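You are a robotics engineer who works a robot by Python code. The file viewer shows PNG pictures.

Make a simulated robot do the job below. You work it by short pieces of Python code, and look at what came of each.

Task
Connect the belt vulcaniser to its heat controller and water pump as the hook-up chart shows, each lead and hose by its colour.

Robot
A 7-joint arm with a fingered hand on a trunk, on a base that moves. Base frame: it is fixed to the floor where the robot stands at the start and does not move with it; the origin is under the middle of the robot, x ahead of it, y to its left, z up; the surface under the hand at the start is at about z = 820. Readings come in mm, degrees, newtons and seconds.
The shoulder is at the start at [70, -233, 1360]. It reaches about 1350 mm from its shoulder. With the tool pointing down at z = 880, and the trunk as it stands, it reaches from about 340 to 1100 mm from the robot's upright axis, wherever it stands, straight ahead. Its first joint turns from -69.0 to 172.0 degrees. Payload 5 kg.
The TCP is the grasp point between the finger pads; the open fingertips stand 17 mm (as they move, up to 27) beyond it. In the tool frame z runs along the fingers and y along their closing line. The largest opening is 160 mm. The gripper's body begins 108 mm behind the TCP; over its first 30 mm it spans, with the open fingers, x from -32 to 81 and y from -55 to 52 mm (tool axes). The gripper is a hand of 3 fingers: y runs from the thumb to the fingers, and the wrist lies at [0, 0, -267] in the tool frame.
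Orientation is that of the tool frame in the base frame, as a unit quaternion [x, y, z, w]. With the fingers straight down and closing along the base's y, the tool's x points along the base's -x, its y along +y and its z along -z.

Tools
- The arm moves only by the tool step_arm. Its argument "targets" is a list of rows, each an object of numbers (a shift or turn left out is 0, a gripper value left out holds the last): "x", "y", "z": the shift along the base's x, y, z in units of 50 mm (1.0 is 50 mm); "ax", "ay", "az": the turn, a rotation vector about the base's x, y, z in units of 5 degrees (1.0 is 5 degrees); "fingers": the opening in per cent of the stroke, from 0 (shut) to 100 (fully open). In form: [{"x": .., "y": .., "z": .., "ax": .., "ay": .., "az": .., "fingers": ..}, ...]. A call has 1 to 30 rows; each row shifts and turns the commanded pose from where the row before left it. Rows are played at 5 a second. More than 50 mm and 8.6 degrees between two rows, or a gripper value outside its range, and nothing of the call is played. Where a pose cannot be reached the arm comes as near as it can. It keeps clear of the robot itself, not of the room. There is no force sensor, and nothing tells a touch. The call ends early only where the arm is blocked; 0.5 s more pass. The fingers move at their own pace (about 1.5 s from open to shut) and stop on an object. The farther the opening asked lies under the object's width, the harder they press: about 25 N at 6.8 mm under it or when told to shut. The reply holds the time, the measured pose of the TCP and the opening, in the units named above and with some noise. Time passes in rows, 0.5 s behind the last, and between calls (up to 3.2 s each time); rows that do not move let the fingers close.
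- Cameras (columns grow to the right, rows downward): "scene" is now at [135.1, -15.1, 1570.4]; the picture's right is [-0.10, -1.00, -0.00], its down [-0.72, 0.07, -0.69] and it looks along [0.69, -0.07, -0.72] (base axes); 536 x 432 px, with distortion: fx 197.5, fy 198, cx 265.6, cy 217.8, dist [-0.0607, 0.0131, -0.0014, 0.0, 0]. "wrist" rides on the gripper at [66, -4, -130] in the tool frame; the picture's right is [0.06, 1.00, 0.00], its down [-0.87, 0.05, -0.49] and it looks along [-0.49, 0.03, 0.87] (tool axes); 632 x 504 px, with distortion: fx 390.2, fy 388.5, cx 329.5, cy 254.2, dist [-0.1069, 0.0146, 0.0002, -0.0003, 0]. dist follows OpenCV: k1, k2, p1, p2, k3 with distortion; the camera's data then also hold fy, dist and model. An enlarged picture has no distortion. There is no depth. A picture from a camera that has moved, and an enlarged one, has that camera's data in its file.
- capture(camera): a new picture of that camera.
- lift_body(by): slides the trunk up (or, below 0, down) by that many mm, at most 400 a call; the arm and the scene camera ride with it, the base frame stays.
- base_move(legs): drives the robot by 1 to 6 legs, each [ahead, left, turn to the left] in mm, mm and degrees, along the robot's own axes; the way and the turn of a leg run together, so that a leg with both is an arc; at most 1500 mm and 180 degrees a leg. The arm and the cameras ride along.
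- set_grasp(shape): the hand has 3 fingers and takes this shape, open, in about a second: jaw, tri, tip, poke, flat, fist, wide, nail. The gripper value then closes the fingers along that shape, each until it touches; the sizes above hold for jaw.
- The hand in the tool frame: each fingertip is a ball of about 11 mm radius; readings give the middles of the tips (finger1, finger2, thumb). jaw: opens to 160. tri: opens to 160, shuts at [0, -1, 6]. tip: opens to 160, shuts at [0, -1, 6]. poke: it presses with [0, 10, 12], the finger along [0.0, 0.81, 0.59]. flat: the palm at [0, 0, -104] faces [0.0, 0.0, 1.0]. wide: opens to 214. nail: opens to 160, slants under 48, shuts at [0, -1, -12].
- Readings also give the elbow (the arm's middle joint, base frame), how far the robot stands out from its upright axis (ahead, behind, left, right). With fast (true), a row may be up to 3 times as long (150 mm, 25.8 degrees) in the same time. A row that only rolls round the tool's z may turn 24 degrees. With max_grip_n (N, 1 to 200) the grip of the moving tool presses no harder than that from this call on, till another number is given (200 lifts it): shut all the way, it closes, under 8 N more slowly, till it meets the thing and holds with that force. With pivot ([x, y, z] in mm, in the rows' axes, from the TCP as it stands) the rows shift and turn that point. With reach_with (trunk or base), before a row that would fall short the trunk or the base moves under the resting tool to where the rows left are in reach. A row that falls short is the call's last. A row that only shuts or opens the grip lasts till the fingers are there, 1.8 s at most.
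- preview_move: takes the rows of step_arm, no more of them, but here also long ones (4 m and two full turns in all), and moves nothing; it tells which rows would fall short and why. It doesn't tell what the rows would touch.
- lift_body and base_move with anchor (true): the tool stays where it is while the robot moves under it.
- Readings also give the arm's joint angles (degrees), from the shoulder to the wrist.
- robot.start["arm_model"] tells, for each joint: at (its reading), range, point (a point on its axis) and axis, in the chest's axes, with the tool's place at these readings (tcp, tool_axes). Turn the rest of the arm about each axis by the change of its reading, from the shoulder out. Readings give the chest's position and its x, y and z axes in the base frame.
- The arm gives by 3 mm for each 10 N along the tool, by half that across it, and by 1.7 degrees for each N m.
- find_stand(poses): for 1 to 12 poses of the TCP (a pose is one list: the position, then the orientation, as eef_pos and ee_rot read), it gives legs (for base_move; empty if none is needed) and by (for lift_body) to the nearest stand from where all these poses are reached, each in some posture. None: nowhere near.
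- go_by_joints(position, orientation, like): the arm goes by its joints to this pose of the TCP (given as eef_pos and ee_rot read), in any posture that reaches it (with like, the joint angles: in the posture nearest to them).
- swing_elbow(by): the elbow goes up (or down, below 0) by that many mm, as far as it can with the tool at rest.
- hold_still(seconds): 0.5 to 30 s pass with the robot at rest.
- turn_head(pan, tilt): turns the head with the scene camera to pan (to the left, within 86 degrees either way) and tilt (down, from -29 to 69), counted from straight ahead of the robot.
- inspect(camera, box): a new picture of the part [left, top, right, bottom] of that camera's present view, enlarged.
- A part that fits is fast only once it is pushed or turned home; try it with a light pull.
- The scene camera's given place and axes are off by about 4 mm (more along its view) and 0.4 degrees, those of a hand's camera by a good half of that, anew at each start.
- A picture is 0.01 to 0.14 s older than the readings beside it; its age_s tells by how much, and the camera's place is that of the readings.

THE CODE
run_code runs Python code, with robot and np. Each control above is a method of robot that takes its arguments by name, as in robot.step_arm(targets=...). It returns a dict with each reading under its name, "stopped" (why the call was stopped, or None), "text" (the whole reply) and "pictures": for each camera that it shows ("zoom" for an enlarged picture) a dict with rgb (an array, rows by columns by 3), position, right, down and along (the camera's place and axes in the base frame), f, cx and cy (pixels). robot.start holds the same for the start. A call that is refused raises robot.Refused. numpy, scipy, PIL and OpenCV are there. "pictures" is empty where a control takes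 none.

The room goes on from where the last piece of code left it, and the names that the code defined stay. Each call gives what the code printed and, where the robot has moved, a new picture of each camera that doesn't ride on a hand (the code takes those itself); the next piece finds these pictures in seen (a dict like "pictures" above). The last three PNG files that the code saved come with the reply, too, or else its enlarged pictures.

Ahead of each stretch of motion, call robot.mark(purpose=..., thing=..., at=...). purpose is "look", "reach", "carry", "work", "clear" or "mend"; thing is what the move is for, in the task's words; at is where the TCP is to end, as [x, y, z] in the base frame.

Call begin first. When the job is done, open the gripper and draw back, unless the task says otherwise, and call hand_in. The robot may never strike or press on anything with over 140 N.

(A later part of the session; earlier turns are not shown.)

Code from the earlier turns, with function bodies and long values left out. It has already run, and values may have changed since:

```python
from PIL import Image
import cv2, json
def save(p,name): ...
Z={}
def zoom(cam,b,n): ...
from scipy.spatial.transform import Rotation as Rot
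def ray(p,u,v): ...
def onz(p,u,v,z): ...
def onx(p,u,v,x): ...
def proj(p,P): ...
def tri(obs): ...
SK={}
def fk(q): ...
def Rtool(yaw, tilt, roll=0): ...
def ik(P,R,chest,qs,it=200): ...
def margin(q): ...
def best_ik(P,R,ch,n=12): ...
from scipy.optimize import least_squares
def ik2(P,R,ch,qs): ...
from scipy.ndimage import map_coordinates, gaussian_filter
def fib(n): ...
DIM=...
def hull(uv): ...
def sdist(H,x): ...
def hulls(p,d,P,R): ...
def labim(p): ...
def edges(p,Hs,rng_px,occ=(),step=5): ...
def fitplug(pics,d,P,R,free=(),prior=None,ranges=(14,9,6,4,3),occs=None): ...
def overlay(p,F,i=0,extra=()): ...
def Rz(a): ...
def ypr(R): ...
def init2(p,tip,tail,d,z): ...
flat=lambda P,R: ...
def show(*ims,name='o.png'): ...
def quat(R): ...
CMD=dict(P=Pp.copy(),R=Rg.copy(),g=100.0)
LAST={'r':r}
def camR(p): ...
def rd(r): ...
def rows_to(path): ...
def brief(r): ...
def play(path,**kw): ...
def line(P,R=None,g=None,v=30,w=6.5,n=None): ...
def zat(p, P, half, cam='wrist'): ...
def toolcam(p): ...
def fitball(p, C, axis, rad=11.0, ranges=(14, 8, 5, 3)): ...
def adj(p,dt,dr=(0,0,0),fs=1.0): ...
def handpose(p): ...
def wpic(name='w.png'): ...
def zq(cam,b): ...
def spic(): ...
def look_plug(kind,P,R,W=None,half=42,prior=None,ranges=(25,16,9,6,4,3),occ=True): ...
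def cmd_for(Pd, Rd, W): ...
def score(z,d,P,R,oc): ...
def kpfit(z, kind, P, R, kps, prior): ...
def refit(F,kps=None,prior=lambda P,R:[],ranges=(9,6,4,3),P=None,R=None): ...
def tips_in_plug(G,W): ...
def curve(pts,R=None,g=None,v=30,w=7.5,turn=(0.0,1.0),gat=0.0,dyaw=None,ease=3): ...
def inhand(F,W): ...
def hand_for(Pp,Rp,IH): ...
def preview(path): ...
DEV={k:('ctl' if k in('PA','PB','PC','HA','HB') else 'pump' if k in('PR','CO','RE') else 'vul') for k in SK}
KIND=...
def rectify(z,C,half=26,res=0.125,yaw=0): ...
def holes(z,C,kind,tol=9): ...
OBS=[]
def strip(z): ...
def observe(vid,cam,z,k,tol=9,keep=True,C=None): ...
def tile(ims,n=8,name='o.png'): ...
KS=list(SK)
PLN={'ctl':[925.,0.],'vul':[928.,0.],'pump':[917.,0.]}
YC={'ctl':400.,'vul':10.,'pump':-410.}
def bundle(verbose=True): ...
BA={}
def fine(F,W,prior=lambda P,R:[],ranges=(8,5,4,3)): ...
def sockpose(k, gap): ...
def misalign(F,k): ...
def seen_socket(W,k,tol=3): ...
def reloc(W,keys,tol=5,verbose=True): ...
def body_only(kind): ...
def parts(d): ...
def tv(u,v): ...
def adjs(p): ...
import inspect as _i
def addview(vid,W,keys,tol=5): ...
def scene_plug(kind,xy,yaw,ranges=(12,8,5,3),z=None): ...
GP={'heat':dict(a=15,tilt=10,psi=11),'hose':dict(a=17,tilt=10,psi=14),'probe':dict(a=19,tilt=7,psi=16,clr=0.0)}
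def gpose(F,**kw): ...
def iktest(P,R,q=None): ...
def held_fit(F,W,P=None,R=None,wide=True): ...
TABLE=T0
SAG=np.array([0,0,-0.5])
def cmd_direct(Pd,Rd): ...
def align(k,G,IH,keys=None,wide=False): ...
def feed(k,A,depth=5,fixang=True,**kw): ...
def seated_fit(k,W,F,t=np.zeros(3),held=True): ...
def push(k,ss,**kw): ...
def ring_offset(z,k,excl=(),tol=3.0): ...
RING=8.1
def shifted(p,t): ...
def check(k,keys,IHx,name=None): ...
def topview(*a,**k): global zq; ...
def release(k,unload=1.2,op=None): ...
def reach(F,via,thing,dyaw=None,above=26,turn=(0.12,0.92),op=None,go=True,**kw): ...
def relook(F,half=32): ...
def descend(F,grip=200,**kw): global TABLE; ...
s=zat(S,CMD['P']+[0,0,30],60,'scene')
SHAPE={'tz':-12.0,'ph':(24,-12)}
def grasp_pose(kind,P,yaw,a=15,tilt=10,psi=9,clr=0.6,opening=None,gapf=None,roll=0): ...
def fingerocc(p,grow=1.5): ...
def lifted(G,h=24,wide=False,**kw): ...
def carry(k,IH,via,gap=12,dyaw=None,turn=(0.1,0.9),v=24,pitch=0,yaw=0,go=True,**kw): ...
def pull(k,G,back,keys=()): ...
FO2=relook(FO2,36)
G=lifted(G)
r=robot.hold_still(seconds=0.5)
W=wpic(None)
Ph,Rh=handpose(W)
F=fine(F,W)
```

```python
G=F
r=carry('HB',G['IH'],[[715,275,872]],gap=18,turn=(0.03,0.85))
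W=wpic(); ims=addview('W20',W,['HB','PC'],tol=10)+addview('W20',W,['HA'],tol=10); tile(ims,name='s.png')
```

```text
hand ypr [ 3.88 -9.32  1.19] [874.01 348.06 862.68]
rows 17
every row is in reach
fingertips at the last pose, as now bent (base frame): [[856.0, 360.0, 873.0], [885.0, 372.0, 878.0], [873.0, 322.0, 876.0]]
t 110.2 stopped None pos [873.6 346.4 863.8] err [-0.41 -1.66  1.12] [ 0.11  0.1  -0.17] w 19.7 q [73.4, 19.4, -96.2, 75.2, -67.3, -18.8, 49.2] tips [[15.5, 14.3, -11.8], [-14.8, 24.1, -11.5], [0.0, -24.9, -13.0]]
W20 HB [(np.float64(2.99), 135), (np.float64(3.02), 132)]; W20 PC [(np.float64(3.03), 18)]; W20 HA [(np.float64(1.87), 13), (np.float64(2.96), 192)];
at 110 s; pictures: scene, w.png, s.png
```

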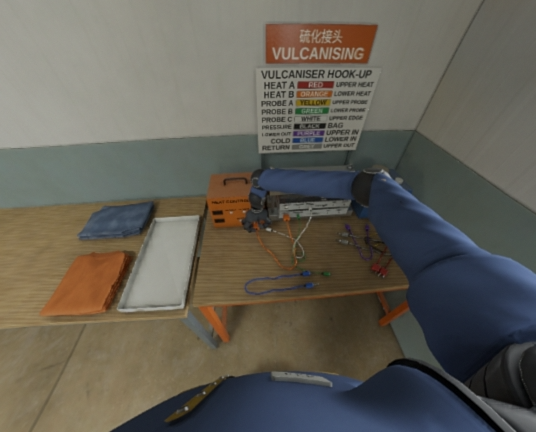

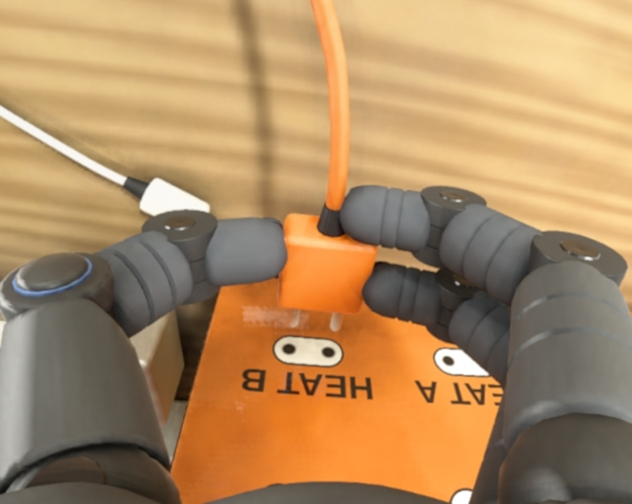

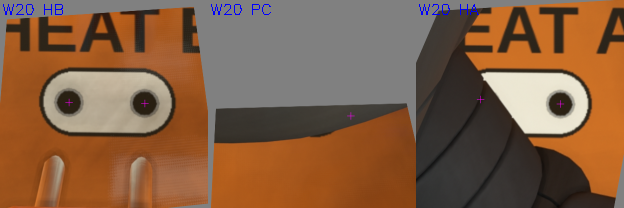

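```python
src=_i.getsource(bundle) if False else None
import types
def bundle(verbose=True):
    vids=sorted({o[0] for o in OBS}); vi={v:i for i,v in enumerate(vids)}; devs=list(PLN)
    x0=np.r_[np.array([PLN[d] for d in devs]).ravel(),np.array([SK[k][1:] for k in KS]).ravel(),BA['g'].ravel(),9.5,np.zeros(6*len(vids))]
    C=np.array([o[2]['position'] for o in OBS]); RM=np.array([camR(o[2]) for o in OBS])
    XY=np.array([((o[5][0]-o[2]['cx'])/o[2]['f'],(o[5][1]-o[2]['cy'])/o[2]['f']) for o in OBS])
    V=np.array([vi[o[0]] for o in OBS]); CW=np.array([o[1]=='wrist' for o in OBS]).astype(int); KI=np.array([KS.index(o[3]) for o in OBS])
    DI=np.array([devs.index(DEV[k]) for k in KS]); SGN=np.array([(1-2*o[4])*(KIND[o[3]]=='heat') for o in OBS]); yc=np.array([YC[d] for d in devs])
    sig=np.where(CW,0.3/2300,0.3/1150)
    rows=[('PA','PB'),('PB','PC'),('HA','HB'),('UH','UP'),('UP','UE'),('UE','UI'),('UI','UO'),('LH','LP'),('LP','LI'),('LI','LO'),('PR','RE')]; ra=np.array([[KS.index(a),KS.index(b)] for a,b in rows])
    def pts(x):
        pl=x[:6].reshape(3,2); s=x[6:42].reshape(18,2); return np.c_[pl[DI,0]-np.tan(np.radians(pl[DI,1]))*(s[:,0]-yc[DI]),s],np.radians(pl[DI,1])
    def f(x):
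        S,a=pts(x); X=S[KI]+(SGN*x[54])[:,None]*np.c_[-np.sin(a[KI]),np.cos(a[KI]),0*KI]
        g=x[42:54].reshape(2,6); pv=x[55:].reshape(-1,6); e=g[CW]+pv[V]
        c=np.einsum('nij,ni->nj',RM,X-C)-e[:,:3]; c=Rot.from_rotvec(-e[:,3:],degrees=True).apply(c)
        dist=np.linalg.norm(c,axis=1); r=(c[:,:2]/c[:,2:]-XY)/np.hypot(sig,0.06/dist)[:,None]; f.r=(c[:,:2]/c[:,2:]-XY)*dist[:,None]
        return np.r_[r.ravel(),g[0]/[3,3,6,.4,.4,.4],g[1]/[.7,.7,1,.25,.25,.25],(x[54]-9.5)/.03,(pv/[.9,.9,.9,.1,.1,.1]).ravel(),(S[ra[:,0],2]-S[ra[:,1],2])/.1]
    s=least_squares(f,x0,loss='soft_l1',f_scale=2); x=s.x; f(x); S,a=pts(x)
    for i,d in enumerate(devs): PLN[d]=x[2*i:2*i+2].tolist()
    for i,k in enumerate(KS): SK[k]=S[i]
    BA.update(g=x[42:54].reshape(2,6),pv={v:x[55+6*i:61+6*i] for v,i in vi.items()})
    if verbose:
        print({d:np.round(v,2).tolist() for d,v in PLN.items()},'sp',round(x[54],2)); print(BA['g']); print('res mm',np.sqrt((f.r**2).mean()).round(3),np.abs(f.r).max().round(2))
        if verbose>1:
            for k in KS: print(k,SK[k],end=' ')
            print(); print({v:np.round(p,2).tolist() for v,p in BA['pv'].items()})
bundle(2)
A=align('HB',G,G['IH'],['HB','HA'])
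```

```text
{'ctl': [939.15, -1.14], 'vul': [930.84, -1.12], 'pump': [922.34, -1.14]} sp 9.49
[[ 0.26 -2.45  3.68  0.37 -0.11  0.13]
 [ 0.07 -0.11 -0.04 -0.03 -0.02  0.13]]
res mm 0.067 0.28
PA [940.78 481.9  939.43] PB [939.35 409.9  939.42] PC [937.92 338.05 939.41] HA [939.69 426.94 869.42] HB [938.09 346.98 869.41] UH [934.   172.05 952.07] UP [932.63 102.11 952.07] UE [931.47  42.16 952.07] UI [928.74 -97.77 952.08] UO [ 927.47 -162.71  952.08] BAG [930.   -32.77 996.14] LH [934.   172.   890.08] LP [932.63 102.07 890.09] LI [929.13 -77.8  890.1 ] LO [ 927.76 -147.69  890.1 ] PR [ 923.78 -337.51  930.35] CO [ 922.39 -407.42  880.4 ] RE [ 921.   -477.32  930.35] 
{'S0': [-0.16, -0.12, -0.24, 0.01, 0.0, -0.01], 'S6': [0.18, -0.09, 0.32, 0.01, -0.01, 0.02], 'W0': [-0.38, 0.04, 0.02, 0.0, -0.02, 0.04], 'W10': [0.29, -0.4, -0.08, 0.01, 0.01, 0.0], 'W20': [0.42, 0.13, 0.12, -0.0, 0.01, -0.02], 'W6': [-0.21, 0.03, -0.09, -0.01, -0.0, 0.0]}
bad hole HA 0 13 1.86
reloc ['HB', 'HA'] [0.17 0.41 0.01] res [0.06, 0.07, 0.13] sd [0.16 0.05 0.13]
fine heat P [882.97 347.56 870.47] ypr [-0.87 -0.03  0.27] rms 0.61 n 307
shift in hand [ 0.03 -0.05 -0.4 ] [-0.26 -0.02 -0.19] tips [[-27.6, 12.5, 2.1], [1.5, 24.7, 6.8], [-9.3, -25.3, 5.1]]
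HB tip - socket (along, left, up) [-18.27   0.07   1.08] angles [ 0.27 -0.03  0.27]
hand-cmd [-0.13 -0.06  0.49]
at 110 s; pictures: w.png, o.png
```

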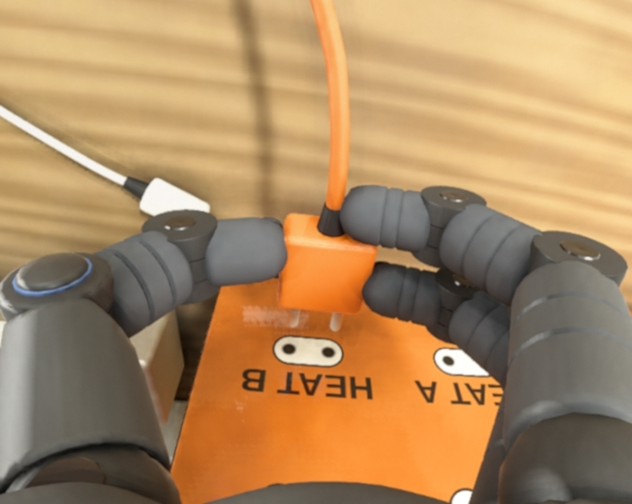

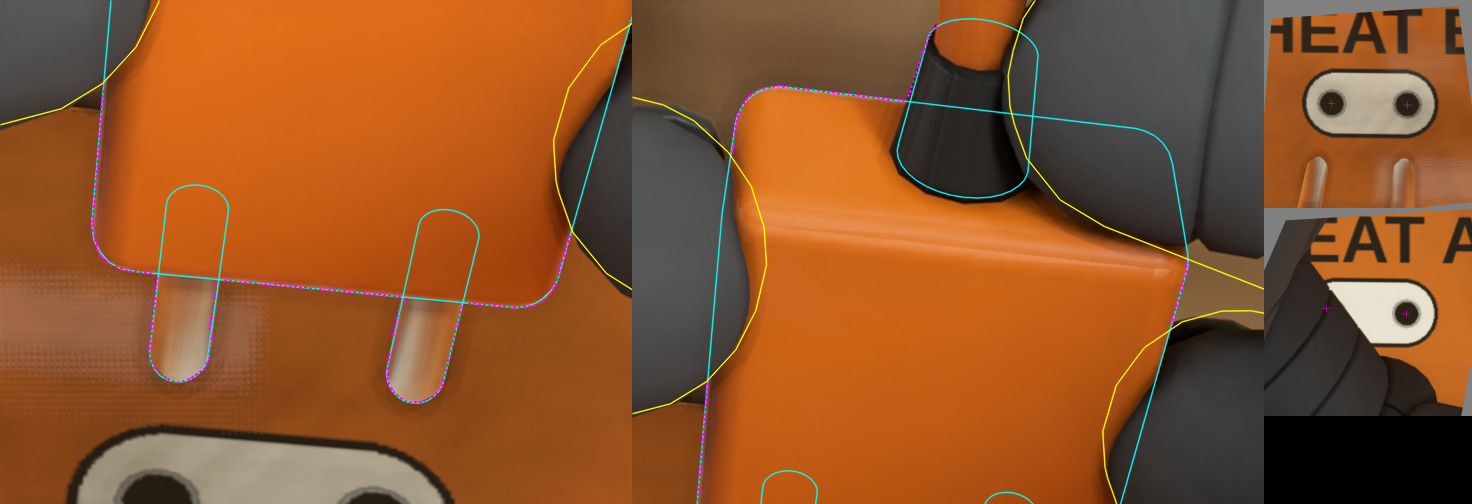

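```python
robot.mark(purpose='work',thing='orange lead into HEAT B',at=(CMD['P']+[37,0,0]).tolist())
r=feed('HB',A,7)
Gc=check('HB',[],A['IH'],'w.png')
```

```text
correction [-0.   -0.1  -1.08] [-0.27  0.   -0.  ]
t 111.7 stopped None pos [897.5 347.1 863.7] err [-1.78 -0.36  2.11] [-0.08 -0.04 -0.1 ] w 19.7 q [73.7, 17.5, -96.2, 70.2, -67.1, -17.4, 46.4] tips [[15.5, 13.6, -11.2], [-14.8, 24.1, -11.5], [0.0, -24.9, -13.0]]
HB face of plug - socket [-12.97   0.1   -0.49] angles [ 0.55 -0.7  -0.02] rms 0.49 n 239
ring [ 0.88 -1.04] score 0.34 119 t [ 0.    0.05 -0.16] -> [ 0.51 -0.78  0.4 ]
HB face of plug - socket [-12.44  -0.7    0.05] angles [ 0.57 -0.7   0.03] rms 0.53 n 236
hand - cmd [-0.74 -0.87  0.17] tips [[-27.2, 11.9, 1.6], [1.8, 24.7, 6.5], [-9.2, -25.3, 5.2]]
at 112 s; pictures: scene, w.png, o.png
```

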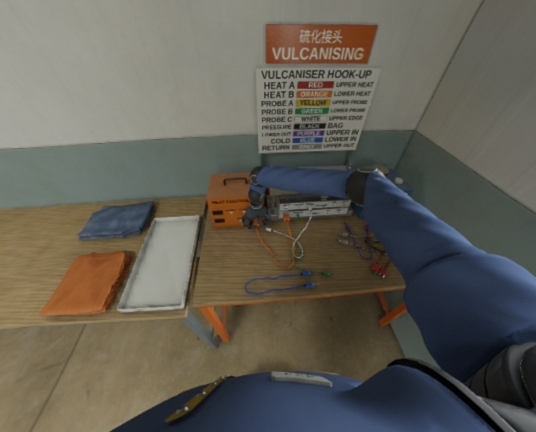

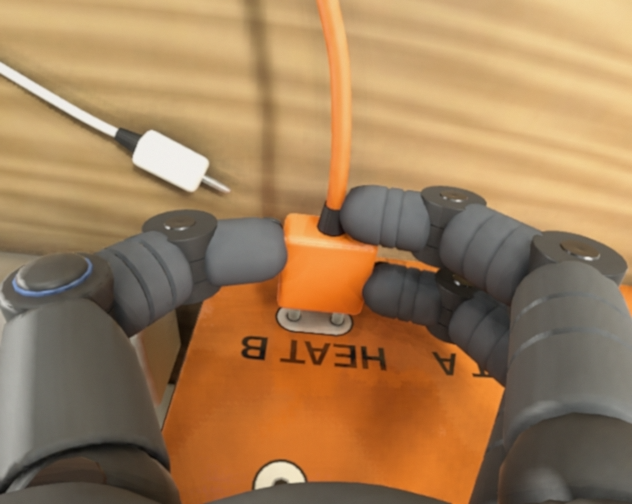

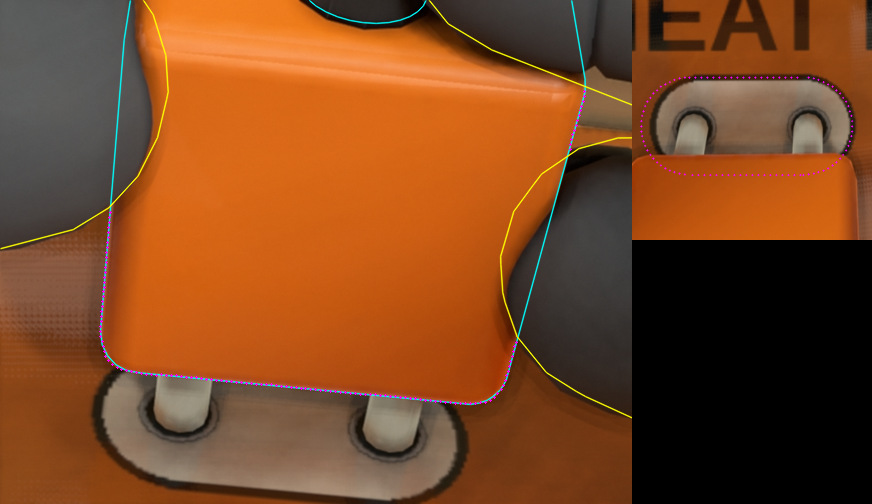

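```python
def ring_offset(z,k,excl=(),tol=3.0):
    yaw=PLN[DEV[k]][1]; im,X,uv=rectify(z,SK[k],yaw=yaw); g=gaussian_filter(im.astype(np.float32).mean(2),1.0); n=len(g); res=.125
    f=uv.reshape(-1,2); ok=((f[:,0]>2)&(f[:,0]<629)&(f[:,1]>2)&(f[:,1]<501)).reshape(n,n)
    for H in excl:
        m=np.zeros((504,632),np.uint8); cv2.fillConvexPoly(m,H[0].astype(np.int32),1); m=cv2.dilate(m,np.ones((5,5),np.uint8))
        ok&=cv2.remap(m,uv[...,0],uv[...,1],cv2.INTER_NEAREST)==0
    th=np.radians(np.arange(0,360,3)); sp=8.6*(KIND[k]=='heat'); N=np.c_[np.cos(th),np.sin(th)]; C=np.c_[np.sign(N[:,0])*sp,0*th]
    if sp: xs=np.arange(-8,8.1,.5); C=np.vstack([C,np.c_[xs,0*xs],np.c_[xs,0*xs]]); N=np.vstack([N,np.tile([0,1.],(len(xs),1)),np.tile([0,-1.],(len(xs),1))])
    def samp(o,rad,A,order=1): q=(C+N*rad+o)/res+n//2; return map_coordinates(A,[q[:,1],q[:,0]],order=order,mode='nearest')
    okf=ok.astype(np.float32); best=(-1e9,)
    def sc(o):
        v=(samp(o,RING-.8,okf,0)>0)&(samp(o,RING+.1,okf,0)>0); a=samp(o,RING-.8,g); b=samp(o,RING,g); c=samp(o,RING+.8,g)
        return (((.7*a+.3*c-b)/(a+b+10))[v]).sum()/(v.sum()+10),v.sum()
    for st,rg,c in ((.4,tol,None),(.08,.4,1)):
        c0=np.zeros(2) if c is None else best[1]
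        for a in np.arange(-rg,rg+1e-6,st):
            for b in np.arange(-rg,rg+1e-6,st):
                s,cnt=sc(c0+[a,b])
                if s>best[0]: best=(s,c0+[a,b],cnt)
    o=best[1]; q=(C+N*RING+o)/res+n//2
    for a,b in q[::3]: cv2.circle(im,(int(a),int(b)),1,(255,0,255),-1)
    px=[map_coordinates(uv[...,c],[[o[1]/res+n//2],[o[0]/res+n//2]],order=1)[0] for c in (0,1)]
    return -o,best[0]*1.15,best[2],np.array(px),im[48:368,48:368]
r=push('HB',(3.5,7,10.5,13.5,16,18))
Gc=check('HB',['PC'],Gc['IH'],'w.png')
```

```text
t 113.1 stopped None pos [910.5 347.6 861.9] err [-6.78  0.5   0.31] [-0.19  0.07 -0.1 ] w 19.8 q [73.8, 16.6, -96.2, 67.5, -66.7, -16.6, 44.6] tips [[14.7, 14.4, -12.7], [-14.8, 24.1, -11.5], [0.0, -24.9, -13.0]]
HB face of plug - socket [-0.11  0.05  0.21] angles [ 0.38 -1.01 -0.04] rms 0.42 n 229
ring [-0.48  0.16] score 0.34 41 t [ 0.25 -0.6   0.61] -> [-0.04 -0.29  0.74]
HB face of plug - socket [-0.41  0.35  0.33] angles [ 0.37 -1.   -0.06] rms 0.48 n 229
hand - cmd [-6.23  0.24  0.13] tips [[-26.3, 12.6, 3.1], [2.2, 24.7, 6.3], [-8.6, -25.4, 4.9]]
at 113 s; pictures: scene, w.png, o.png
```

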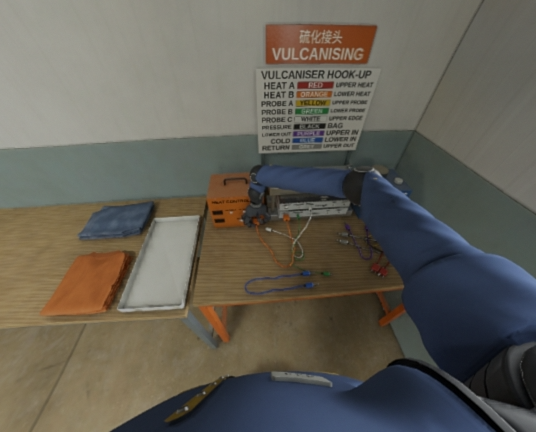

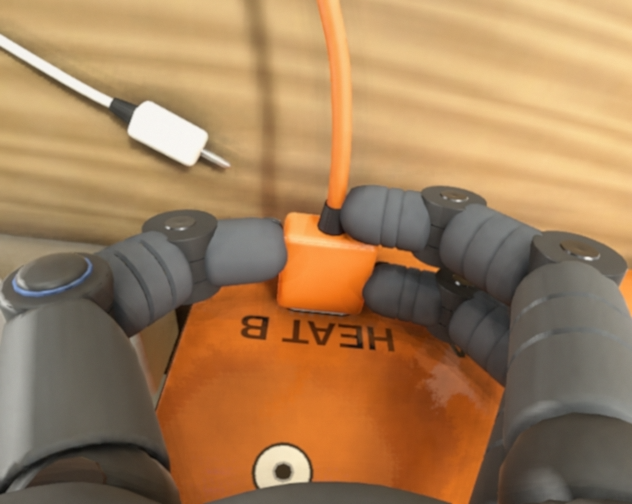

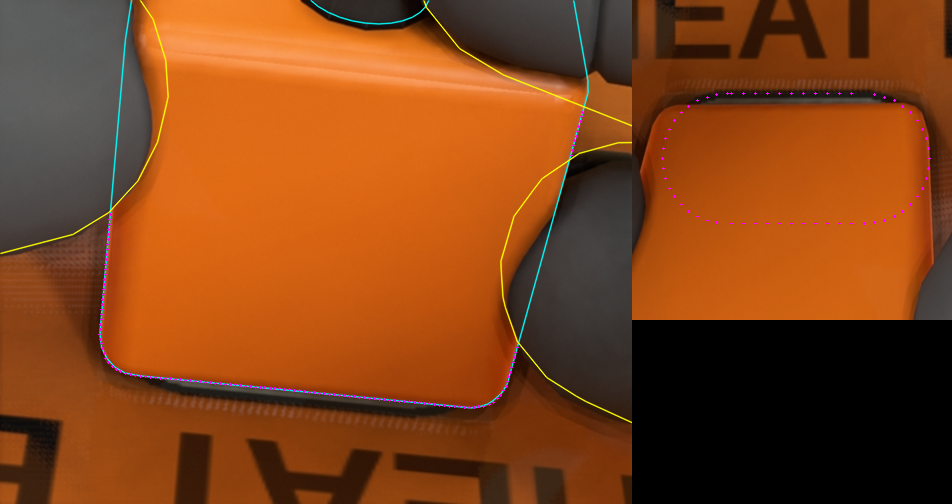

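```python
Gd=pull('HB',Gc,7.7,['PC'])
W=Gd['W']; P,R=init2(W,(228,165),(112,104),DIM['probe'],827); print(P,ypr(R))
FW1=look_plug('probe',P,R,W,half=36); save(dict(rgb=FW1['im']),'s.png')
top=topview(x0=480,y0=-300,y1=520,res=0.7,ny=3)
```

```text
t 113.8 stopped None pos [910.7 348.5 863.4] err [1.12 1.25 1.81] [-0.07 -0.04 -0.21] w 19.7 q [73.8, 16.9, -96.0, 68.3, -66.8, -17.0, 45.2] tips [[15.6, 14.3, -10.5], [-14.8, 24.1, -11.5], [0.0, -24.9, -13.0]]
HB face of plug - socket [0.2  0.06 0.23] angles [ 0.29 -0.72 -0.05] rms 0.43 n 239
ring [-0.32  0.4 ] score 0.35 38 t [-0.14 -0.96 -0.4 ] -> [-0.76 -0.78 -0.17]
HB face of plug - socket [-0.42  0.24  0.45] angles [ 0.28 -0.68 -0.04] rms 0.48 n 244
hand - cmd [0.8  0.19 0.59] tips [[-27.5, 12.6, 0.9], [1.5, 24.6, 6.6], [-9.3, -25.4, 5.1]]
[891.36 277.23 827.  ] [64.32  0.    0.  ]
probe P [891.49 278.66 828.83] ypr [64.28 -0.25  0.61] rms 0.59 n 255
at 114 s; pictures: scene, o.png, s.png, top.png
```

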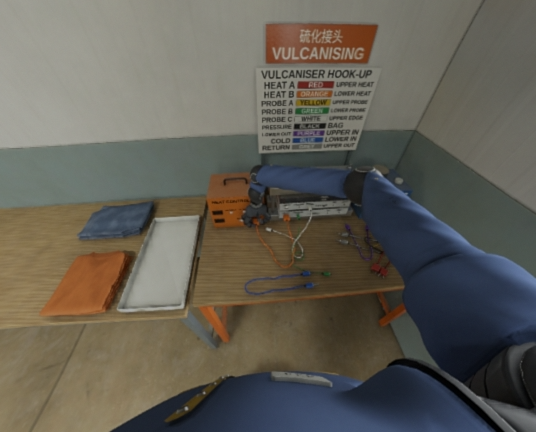

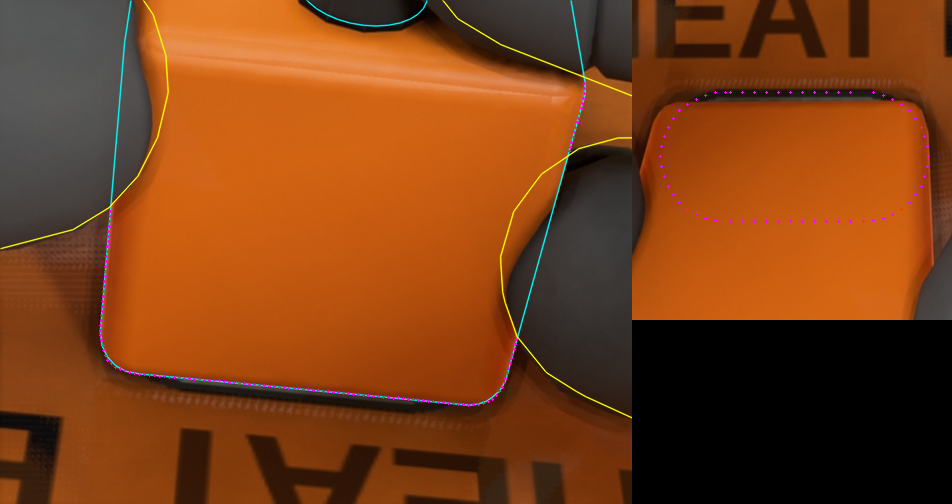

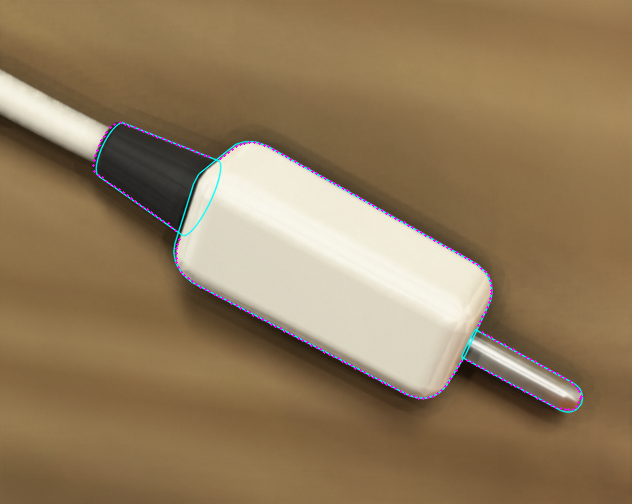

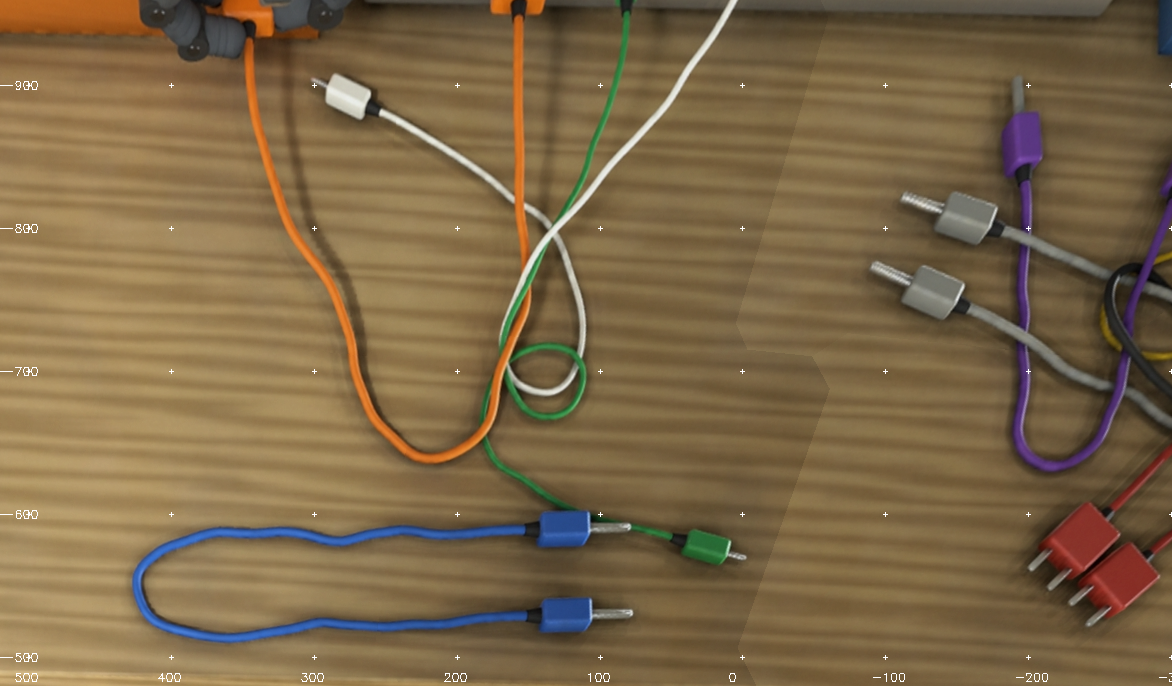

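```python
v=adjs(Z['vul']); b=onz(v,29,319,820); print('foot bottom left',b,'top',onx(v,20,283,b[0]),'right',onz(v,507,293,820))
print('platen',onx(v,67,299,935),onx(v,35,181,935),'beam',onx(v,525,136,946),onx(v,529,88,946),'bolt',onx(v,42,255,985))
c=adjs(Z['ctl']); print('ctl',onz(c,463,340,820),onx(c,390,141,937))
p_=adjs(Z['pump']); print('pump',onz(p_,99,391,820),onx(p_,131,209,924),onz(p_,362,376,820))
Pg,Rg=gpose(FW1,table=None) if False else gpose(dict(FW1,P=np.array([891,277.5,827])),opening=23,gapf=7.0)
for nm,t in (('thumb tip',(0,-24,-13)),('thumb mid',(0,-63,-57)),('cap',(-17,-63,-57)),('f2 mid',(-15,63,-54)),('f2 dist',(-15,44,-21))): print(nm,Pg+Rg@t)
```

```text
foot bottom left [964.89 266.95 820.  ] top [964.89 263.87 871.62] right [ 950.68 -256.18  820.  ]
platen [935.   212.42 871.03] [ 935.    210.24 1018.29] beam [ 946.   -252.06 1026.24] [ 946.   -249.95 1077.89] bolt [985.   239.1  890.69]
ctl [937.42 295.96 820.  ] [ 937.    294.87 1047.87]
pump [ 928.35 -294.29  820.  ] [ 924.   -293.49 1029.46] [ 922.04 -554.37  820.  ]
thumb tip [908.36 262.74 832.02]
thumb mid [944.81 248.77 876.  ]
cap [950.26 264.87 876.59]
f2 mid [830.32 303.5  873.52]
f2 dist [848.68 298.5  840.54]
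at 114 s; pictures: none, as the robot has not moved
```

```python
print(type(s), s['rgb'].shape if isinstance(s,dict) else '')
sa=adjs(s); Ph=np.array([826.9,317.2,854.0]); Rh=Rtool(96.9,2); im=cv2.resize(s['rgb'][60:310,180:400],None,fx=3,fy=3,interpolation=cv2.INTER_CUBIC); im=np.clip(im*1.8,0,255).astype(np.uint8)
for t,col in (((-17,-64,-57),(255,0,0)),((17,-64,-57),(255,0,0)),((-32,-50,-108),(0,255,0)),((-32,-50,-138),(0,255,0)),((-32,0,-108),(0,255,255)),((-32,0,-138),(0,255,255)),((-32,45,-108),(255,255,0)),((-15,23,-12),(255,0,255)),((-29,64,-54),(255,0,255)),((66,-4,-130),(0,0,255))):
    u,v_=proj(sa,Ph+Rh@t)[0]; cv2.circle(im,(int((u-180)*3),int((v_-60)*3)),3,col,-1)
S=spic(); s2=zat(S,CMD['P']+[0,0,90],60,'scene'); im2=np.clip(cv2.resize(s2['rgb'][60:360,120:420],None,fx=2.5,fy=2.5,interpolation=cv2.INTER_CUBIC)*1.8,0,255).astype(np.uint8)
show(im,im2)
```

```text
<class 'dict'> (434, 536, 3)
at 114 s; pictures: o.png
```

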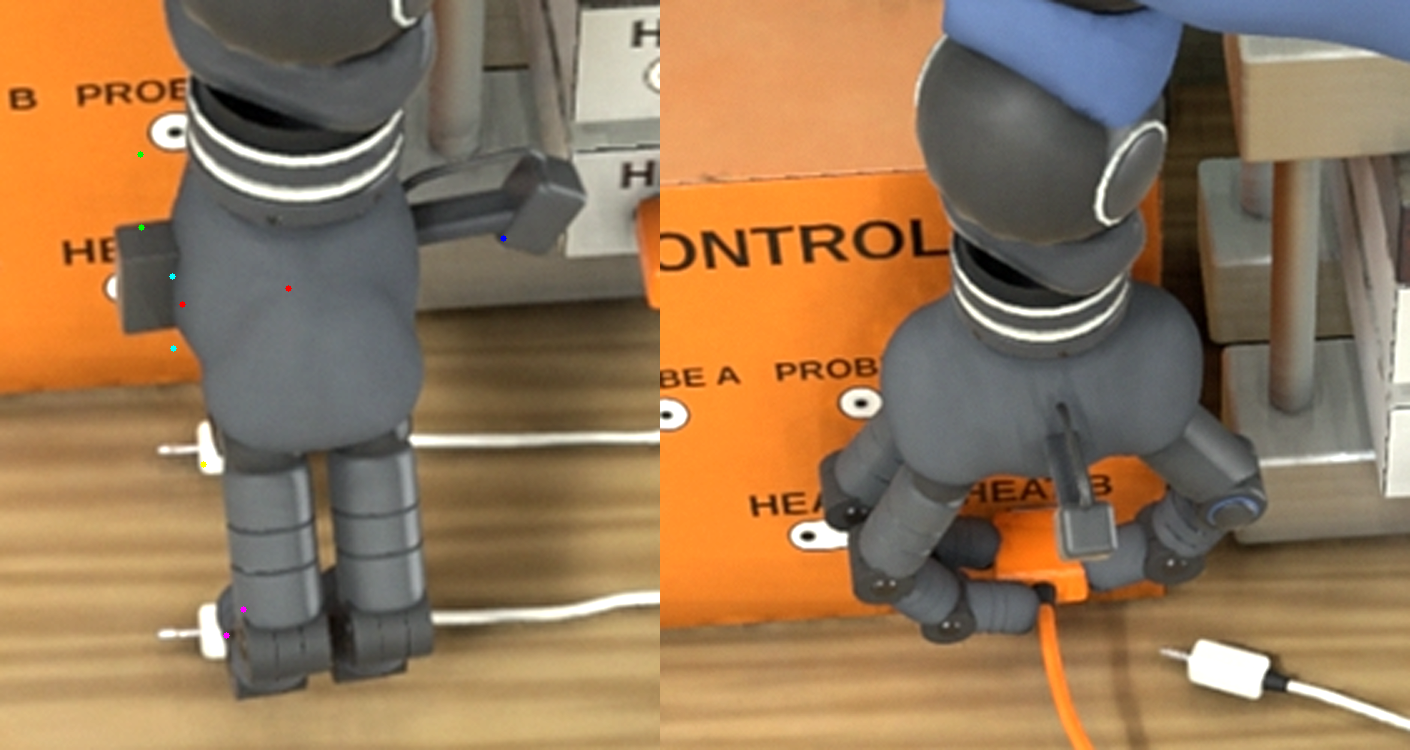

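```python
W=Gd['W']; Ph,Rh=handpose(W); s2a=adjs(s2)
cv=lambda u,v:(120+(u-660)/2.5,60+v/2.5)
for nm,a,b in (('th mid',(48,277),(1232,510)),('th dist',(180,223),(1170,563)),('f1 dist',(452,197),(945,626)),('f1 mid',(582,252),(880,583)),('cone',(332,207),(1046,602))):
    X,res=tri([(W,*a),(s2a,*cv(*b))]); print(nm,Rh.T@(X-Ph),res)
print(LAST['r']['fingertips'])
a=zq('wrist',[0,180,300,420]); show(a['rgb'])
```

```text
th mid [ 14.05 -70.22 -57.33] [0.7, 0.7]
th dist [ 12.56 -48.37 -22.22] [0.3, 0.3]
f1 dist [ 25.19  38.75 -17.23] [0.0, 0.0]
f1 mid [ 26.91  61.45 -54.34] [0.0, 0.0]
cone [ 18.59   0.07 -15.48] [0.4, 0.4]
[[15.6, 14.3, -10.5], [-14.8, 24.1, -11.5], [0.0, -24.9, -13.0]]
at 114 s; pictures: o.png
```

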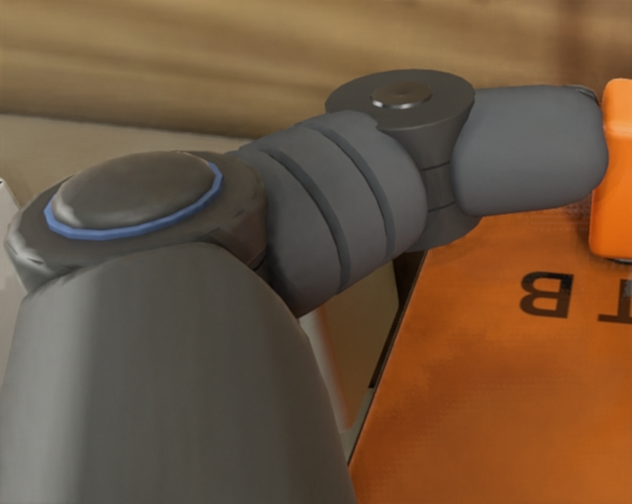

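```python
r=push('HB',(1.0,))
robot.mark(purpose='clear',thing='plug in HEAT B',at=(CMD['P']+[-40,0,50]).tolist())
r=robot.set_grasp(shape='tip'); LAST['r']=r; brief(r); SHAPE['tz']=6.0; CMD['g']=100
GP['probe']=dict(a=12,tilt=2.5,psi=6,clr=-0.2)
FW1=dict(FW1,P=np.array([890.5,277.5,827.]))
Pg,Rg=gpose(FW1)
path=curve([CMD['P']+[-12,0,30],[850,318,925],[868,280,895],Pg+[0,0,26]],Rg,g=25/1.6,gat=0.12,turn=(0.42,0.95),w=8.0,v=14,ease=2); print(len(path)); preview(path)
robot.mark(purpose='reach',thing='white lead, second plug',at=Pg.tolist())
r=play(path,max_grip_n=200)
FW1=relook(FW1)
S=spic(); s=zat(S,CMD['P']+[0,0,70],60,'scene'); save(s,'s.png')
```

```text
t 114.1 stopped None pos [910.8 348.6 863.4] err [0.22 1.37 1.81] [-0.08  0.08 -0.09] w 19.7 q [73.8, 16.8, -96.0, 68.1, -66.9, -16.8, 45.1] tips [[15.6, 14.3, -10.5], [-14.8, 24.1, -11.5], [0.0, -24.9, -13.0]]
t 115.0 stopped None pos [910.7 346.9 861.9] err [ 0.12 -0.33  0.31] [-0.07  0.08 -0.21] w 153.2 q [73.8, 16.8, -96.0, 68.0, -66.9, -16.8, 45.0] tips [[15.0, 87.1, 8.2], [-15.4, 89.1, 6.4], [0.2, -88.5, 6.0]]
18
every row is in reach
fingertips at the last pose, as now bent (base frame): [[797.0, 284.0, 855.0], [807.0, 312.0, 857.0], [970.0, 237.0, 857.0]]
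t 119.2 stopped None pos [885.7 267.8 864.4] err [-0.67 -0.06  1.75] [-0.08  0.21 -0.23] w 23.8 q [79.5, 20.8, -106.4, 69.1, -65.5, -1.6, -21.0] tips [[15.8, 22.4, 5.9], [-15.0, 23.0, 5.9], [0.2, -24.7, 5.2]]
relook [891.95 277.52 828.19] [64.1   0.75 -0.21] rms 0.53 score 9.2 hand-cmd [0.17 1.03 0.76]
at 119 s; pictures: scene, w.png, o.png, s.png
```

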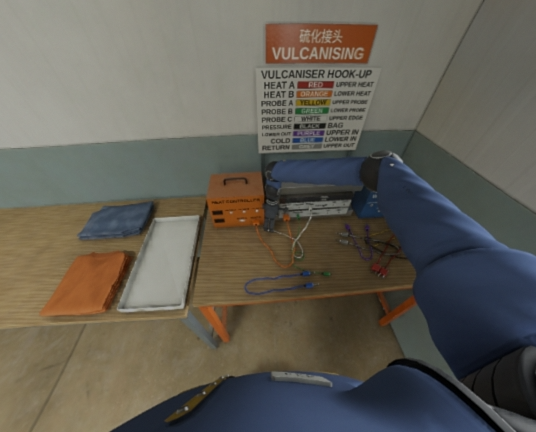

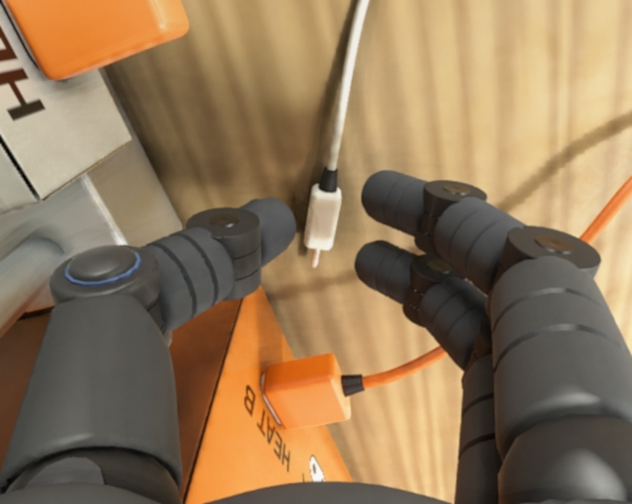

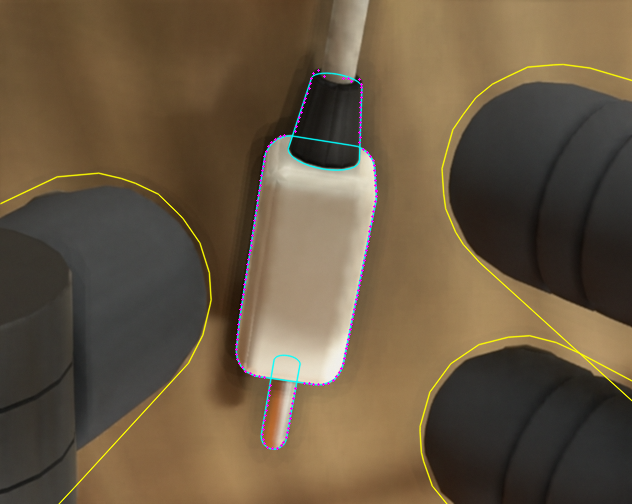

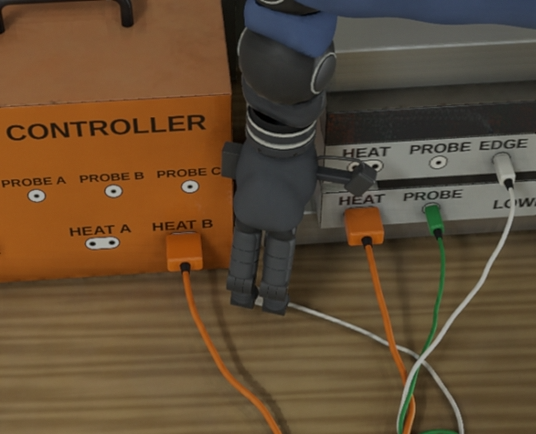

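```python
def intool(p,Ph,Rh):
    q=dict(p); q.update(position=Rh.T@(p['position']-Ph),right=Rh.T@p['right'],down=Rh.T@p['down'],along=Rh.T@p['along']); return q
a1=intool(sa,np.array([826.9,317.2,854.0]),Rtool(96.9,2)); a2=intool(adjs(s),CMD['P']+SAG,CMD['R'])
for p1,p2 in (((219.5,135.5),(224,143)),((221,170.5),(223,176)),((220,153),(223.5,159.5))): print(tri([(a1,*p1),(a2,*p2)]))
im=np.clip(cv2.resize(s['rgb'][80:330,180:400],None,fx=3,fy=3,interpolation=cv2.INTER_CUBIC)*1.8,0,255).astype(np.uint8); Image.fromarray(im).save('s.png')
def descend(F,grip=200,wait=3,**kw):
    global TABLE
    W=F['W']; T0=TABLE; TABLE=kw.pop('table',F['P'][2]-DIM[F['kind']]['H']/2); Pg,Rg=gpose(F,**kw); TABLE=T0
    Pc,Rc=cmd_for(Pg,Rg,W); Rc=Rg; print('descend by',Pc-CMD['P'],'to',Pc)
    d=Pc-CMD['P']; P0=CMD['P'].copy(); Rm=line(Pc,Rc,n=2)[0][1]
    path=[(P0+d*[min(1,s*2.2),min(1,s*2.2),s],Rm if s<.3 else Rc,None) for s in (.22,.58,.87,1)]+[(Pc,Rc,None),(Pc,Rc,0)]+[(Pc,Rc,None)]*wait
    play(path,max_grip_n=grip)
    W=wpic(); G=held_fit(F,W); G=fine(G,W); G.update(W=W,IH=inhand(G,W)); print('tips',tips_in_plug(G,W).round(1).tolist(),'hand-cmd',handpose(W)[0]-CMD['P']); show(G['im']); return G
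G=descend(FW1,5)
```

```text
(array([ -47.9 ,    4.15, -164.75]), [0.3, 0.3])
(array([ -47.53,    6.19, -125.71]), [0.5, 0.5])
(array([ -47.84,    4.62, -144.96]), [0.1, 0.1])
descend by [  1.25  -1.   -25.38] to [887.62 266.86 837.27]
t 121.6 stopped None pos [887.6 266.1 840.3] err [-0.02 -0.76  3.03] [-0.24  0.23 -0.05] w 7.4 q [78.0, 20.1, -106.9, 66.7, -64.1, -1.8, -22.3] tips [[14.8, 14.3, 5.5], [-15.9, 17.0, 6.9], [0.3, -15.1, 4.4]]
held [892.83 277.44 828.94] [63.83  1.12 -2.81] rms 0.47 score 9.1 tips [[-27.3, 11.4, 3.4], [3.0, 17.3, 4.1], [-9.8, -16.4, 4.1]]
fine probe P [892.9  277.79 828.44] ypr [63.75  0.68 -2.74] rms 0.53 n 245
tips [[-27.6, 11.2, 4.1], [2.6, 17.2, 4.5], [-10.1, -16.5, 4.6]] hand-cmd [1.28 0.   1.11]
at 122 s; pictures: scene, s.png, w.png, o.png
```

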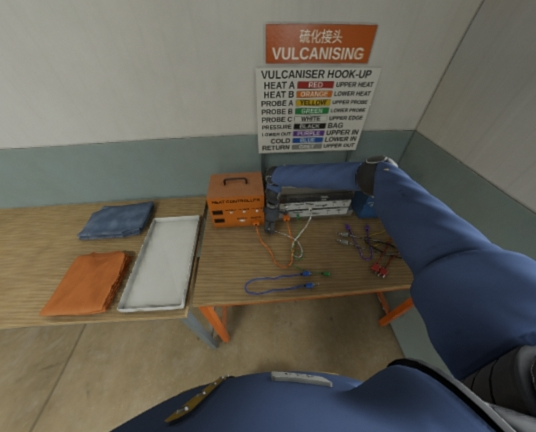

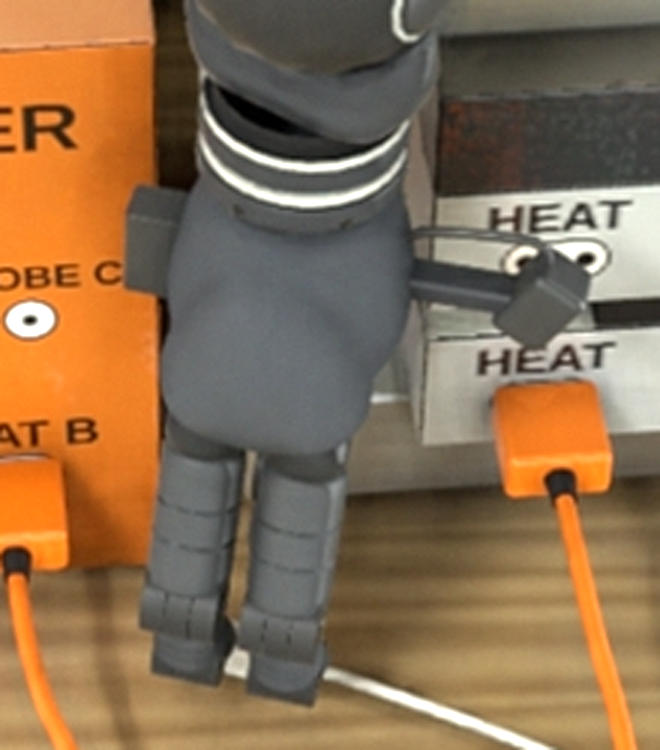

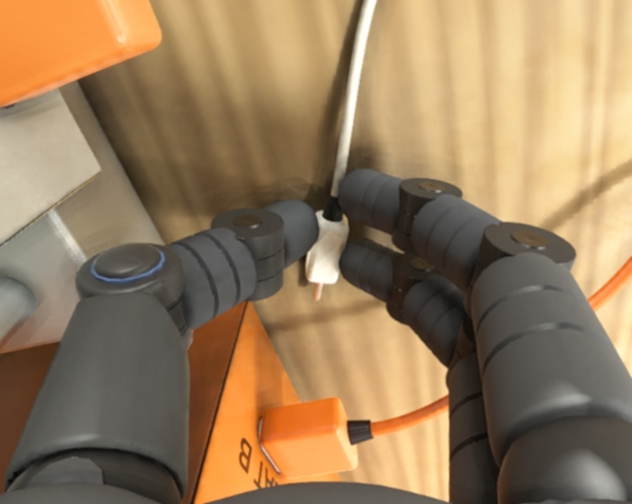

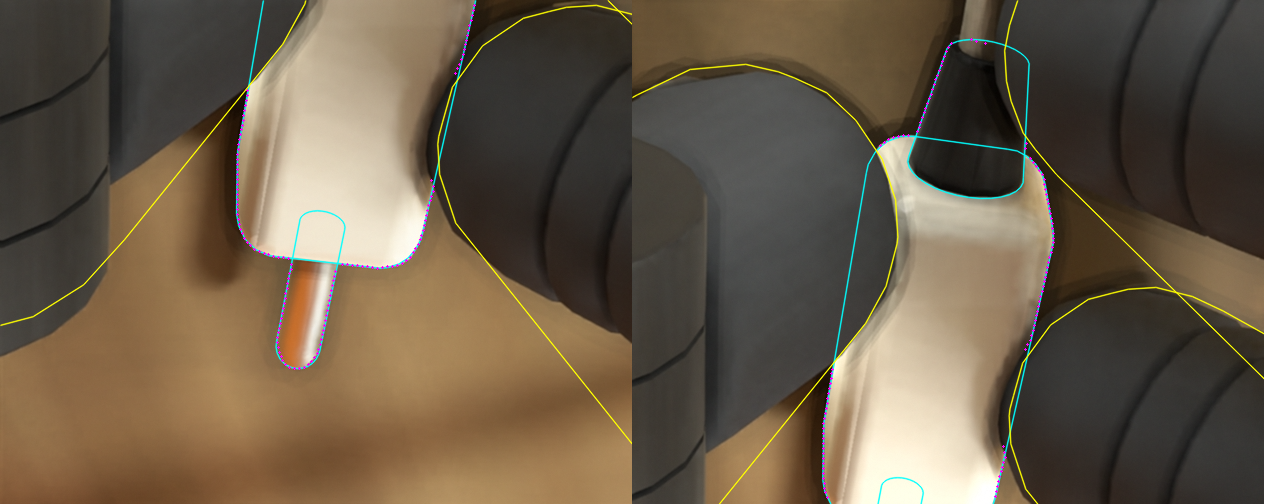

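```python
robot.mark(purpose='carry',thing='white lead to PROBE C',at=[912,338,950])
G=lifted(G,wide=True)
```

```text
t 122.5 stopped None pos [888.  265.9 861.4] err [ 0.38 -0.96  0.13] [-0.11  0.05 -0.05] w 6.5 q [80.0, 20.9, -107.5, 69.3, -64.8, -1.0, -20.6] tips [[14.8, 14.3, 5.5], [-15.9, 17.0, 6.9], [-0.7, -13.7, 5.5]]
held [890.99 276.41 849.47] [62.84  0.04 -2.96] rms 0.47 score 8.8 tips [[-28.5, 10.4, 4.6], [1.7, 16.9, 4.8], [-9.6, -15.4, 3.9]]
fine probe P [891.25 276.64 849.24] ypr [62.4  -1.04 -3.37] rms 0.65 n 214
shift in hand [-1.    0.03  0.48] [ 0.89 -1.6   1.39] tips [[-28.8, 10.2, 5.4], [1.3, 17.0, 5.1], [-9.7, -15.4, 4.2]]
at 127 s; pictures: scene, w.png, o.png
```

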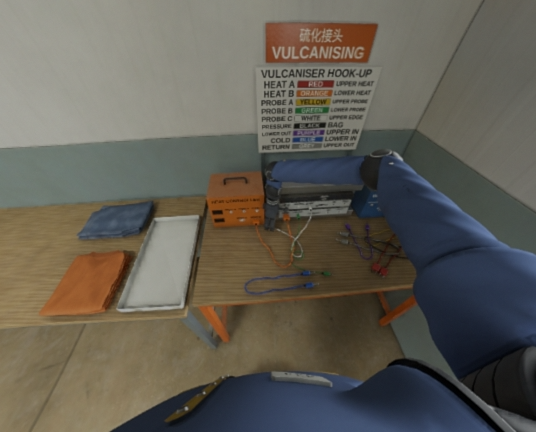

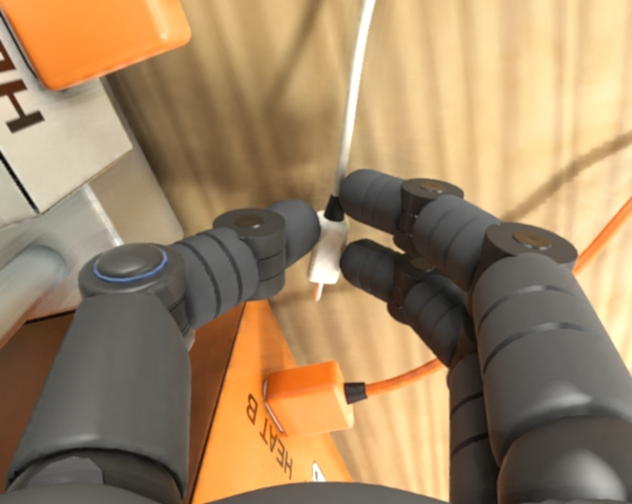

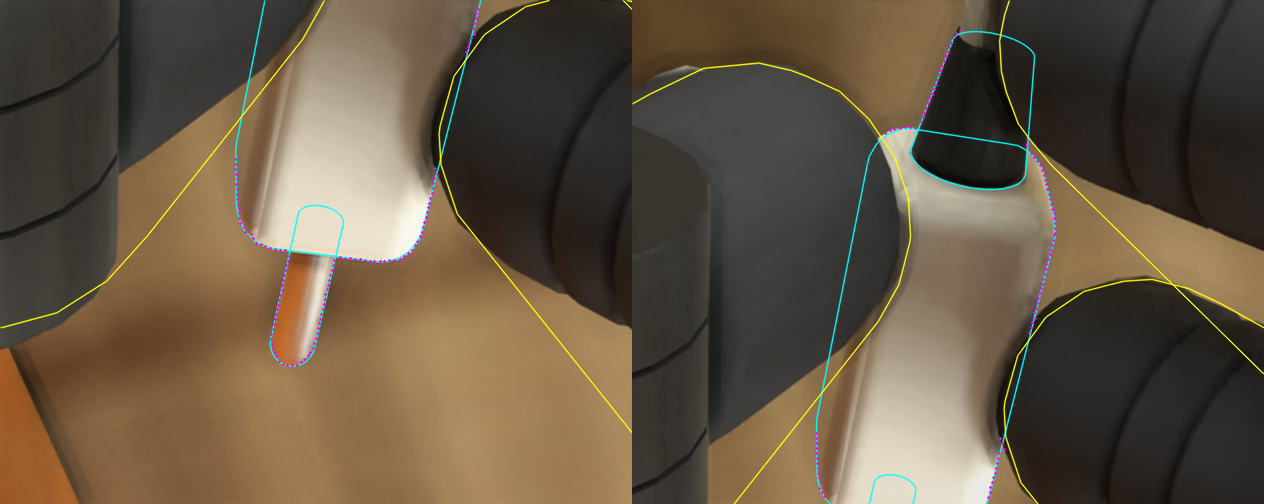

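```python
r=carry('PC',G['IH'],[[868,285,922]],turn=(0.15,0.85),pitch=-1.5,v=18)
A=align('PC',G,G['IH'],['PC'],wide=True)
```

```text
hand ypr [ 6.54 -2.82 -0.04] [884.48 337.4  949.44]
rows 14
every row is in reach
fingertips at the last pose, as now bent (base frame): [[868.0, 349.0, 943.0], [898.0, 355.0, 944.0], [886.0, 323.0, 945.0]]
t 133.4 stopped None pos [884.7 337.1 950.7] err [ 0.22 -0.3   1.26] [-0.01  0.07  0.11] w 6.4 q [83.5, 17.4, -102.4, 73.7, -72.6, -4.5, 49.9] tips [[14.9, 12.5, 5.8], [-15.9, 17.0, 6.9], [-0.7, -13.7, 5.5]]
reloc ['PC'] [-0.35  0.02 -0.31] res [0.0] sd [0.87 0.1  0.97]
held [897.27 339.11 940.29] [-2.4  -4.9  -5.19] rms 0.62 score 8.7 tips [[-28.8, 7.5, 6.8], [0.8, 16.9, 5.5], [-9.3, -15.8, 4.1]]
fine probe P [897.54 339.09 940.53] ypr [-3.11 -6.67 -6.84] rms 0.63 n 220
shift in hand [-0.58 -0.1  -0.3 ] [ 4.33 -4.52  2.07] tips [[-29.0, 6.8, 7.7], [0.4, 16.8, 5.8], [-9.3, -16.0, 3.7]]
PC tip - socket (along, left, up) [-12.15  -0.74   4.15] angles [-1.97 -6.67 -6.84]
hand-cmd [-0.52  0.28  0.71]
at 138 s; pictures: scene, w.png, o.png
```

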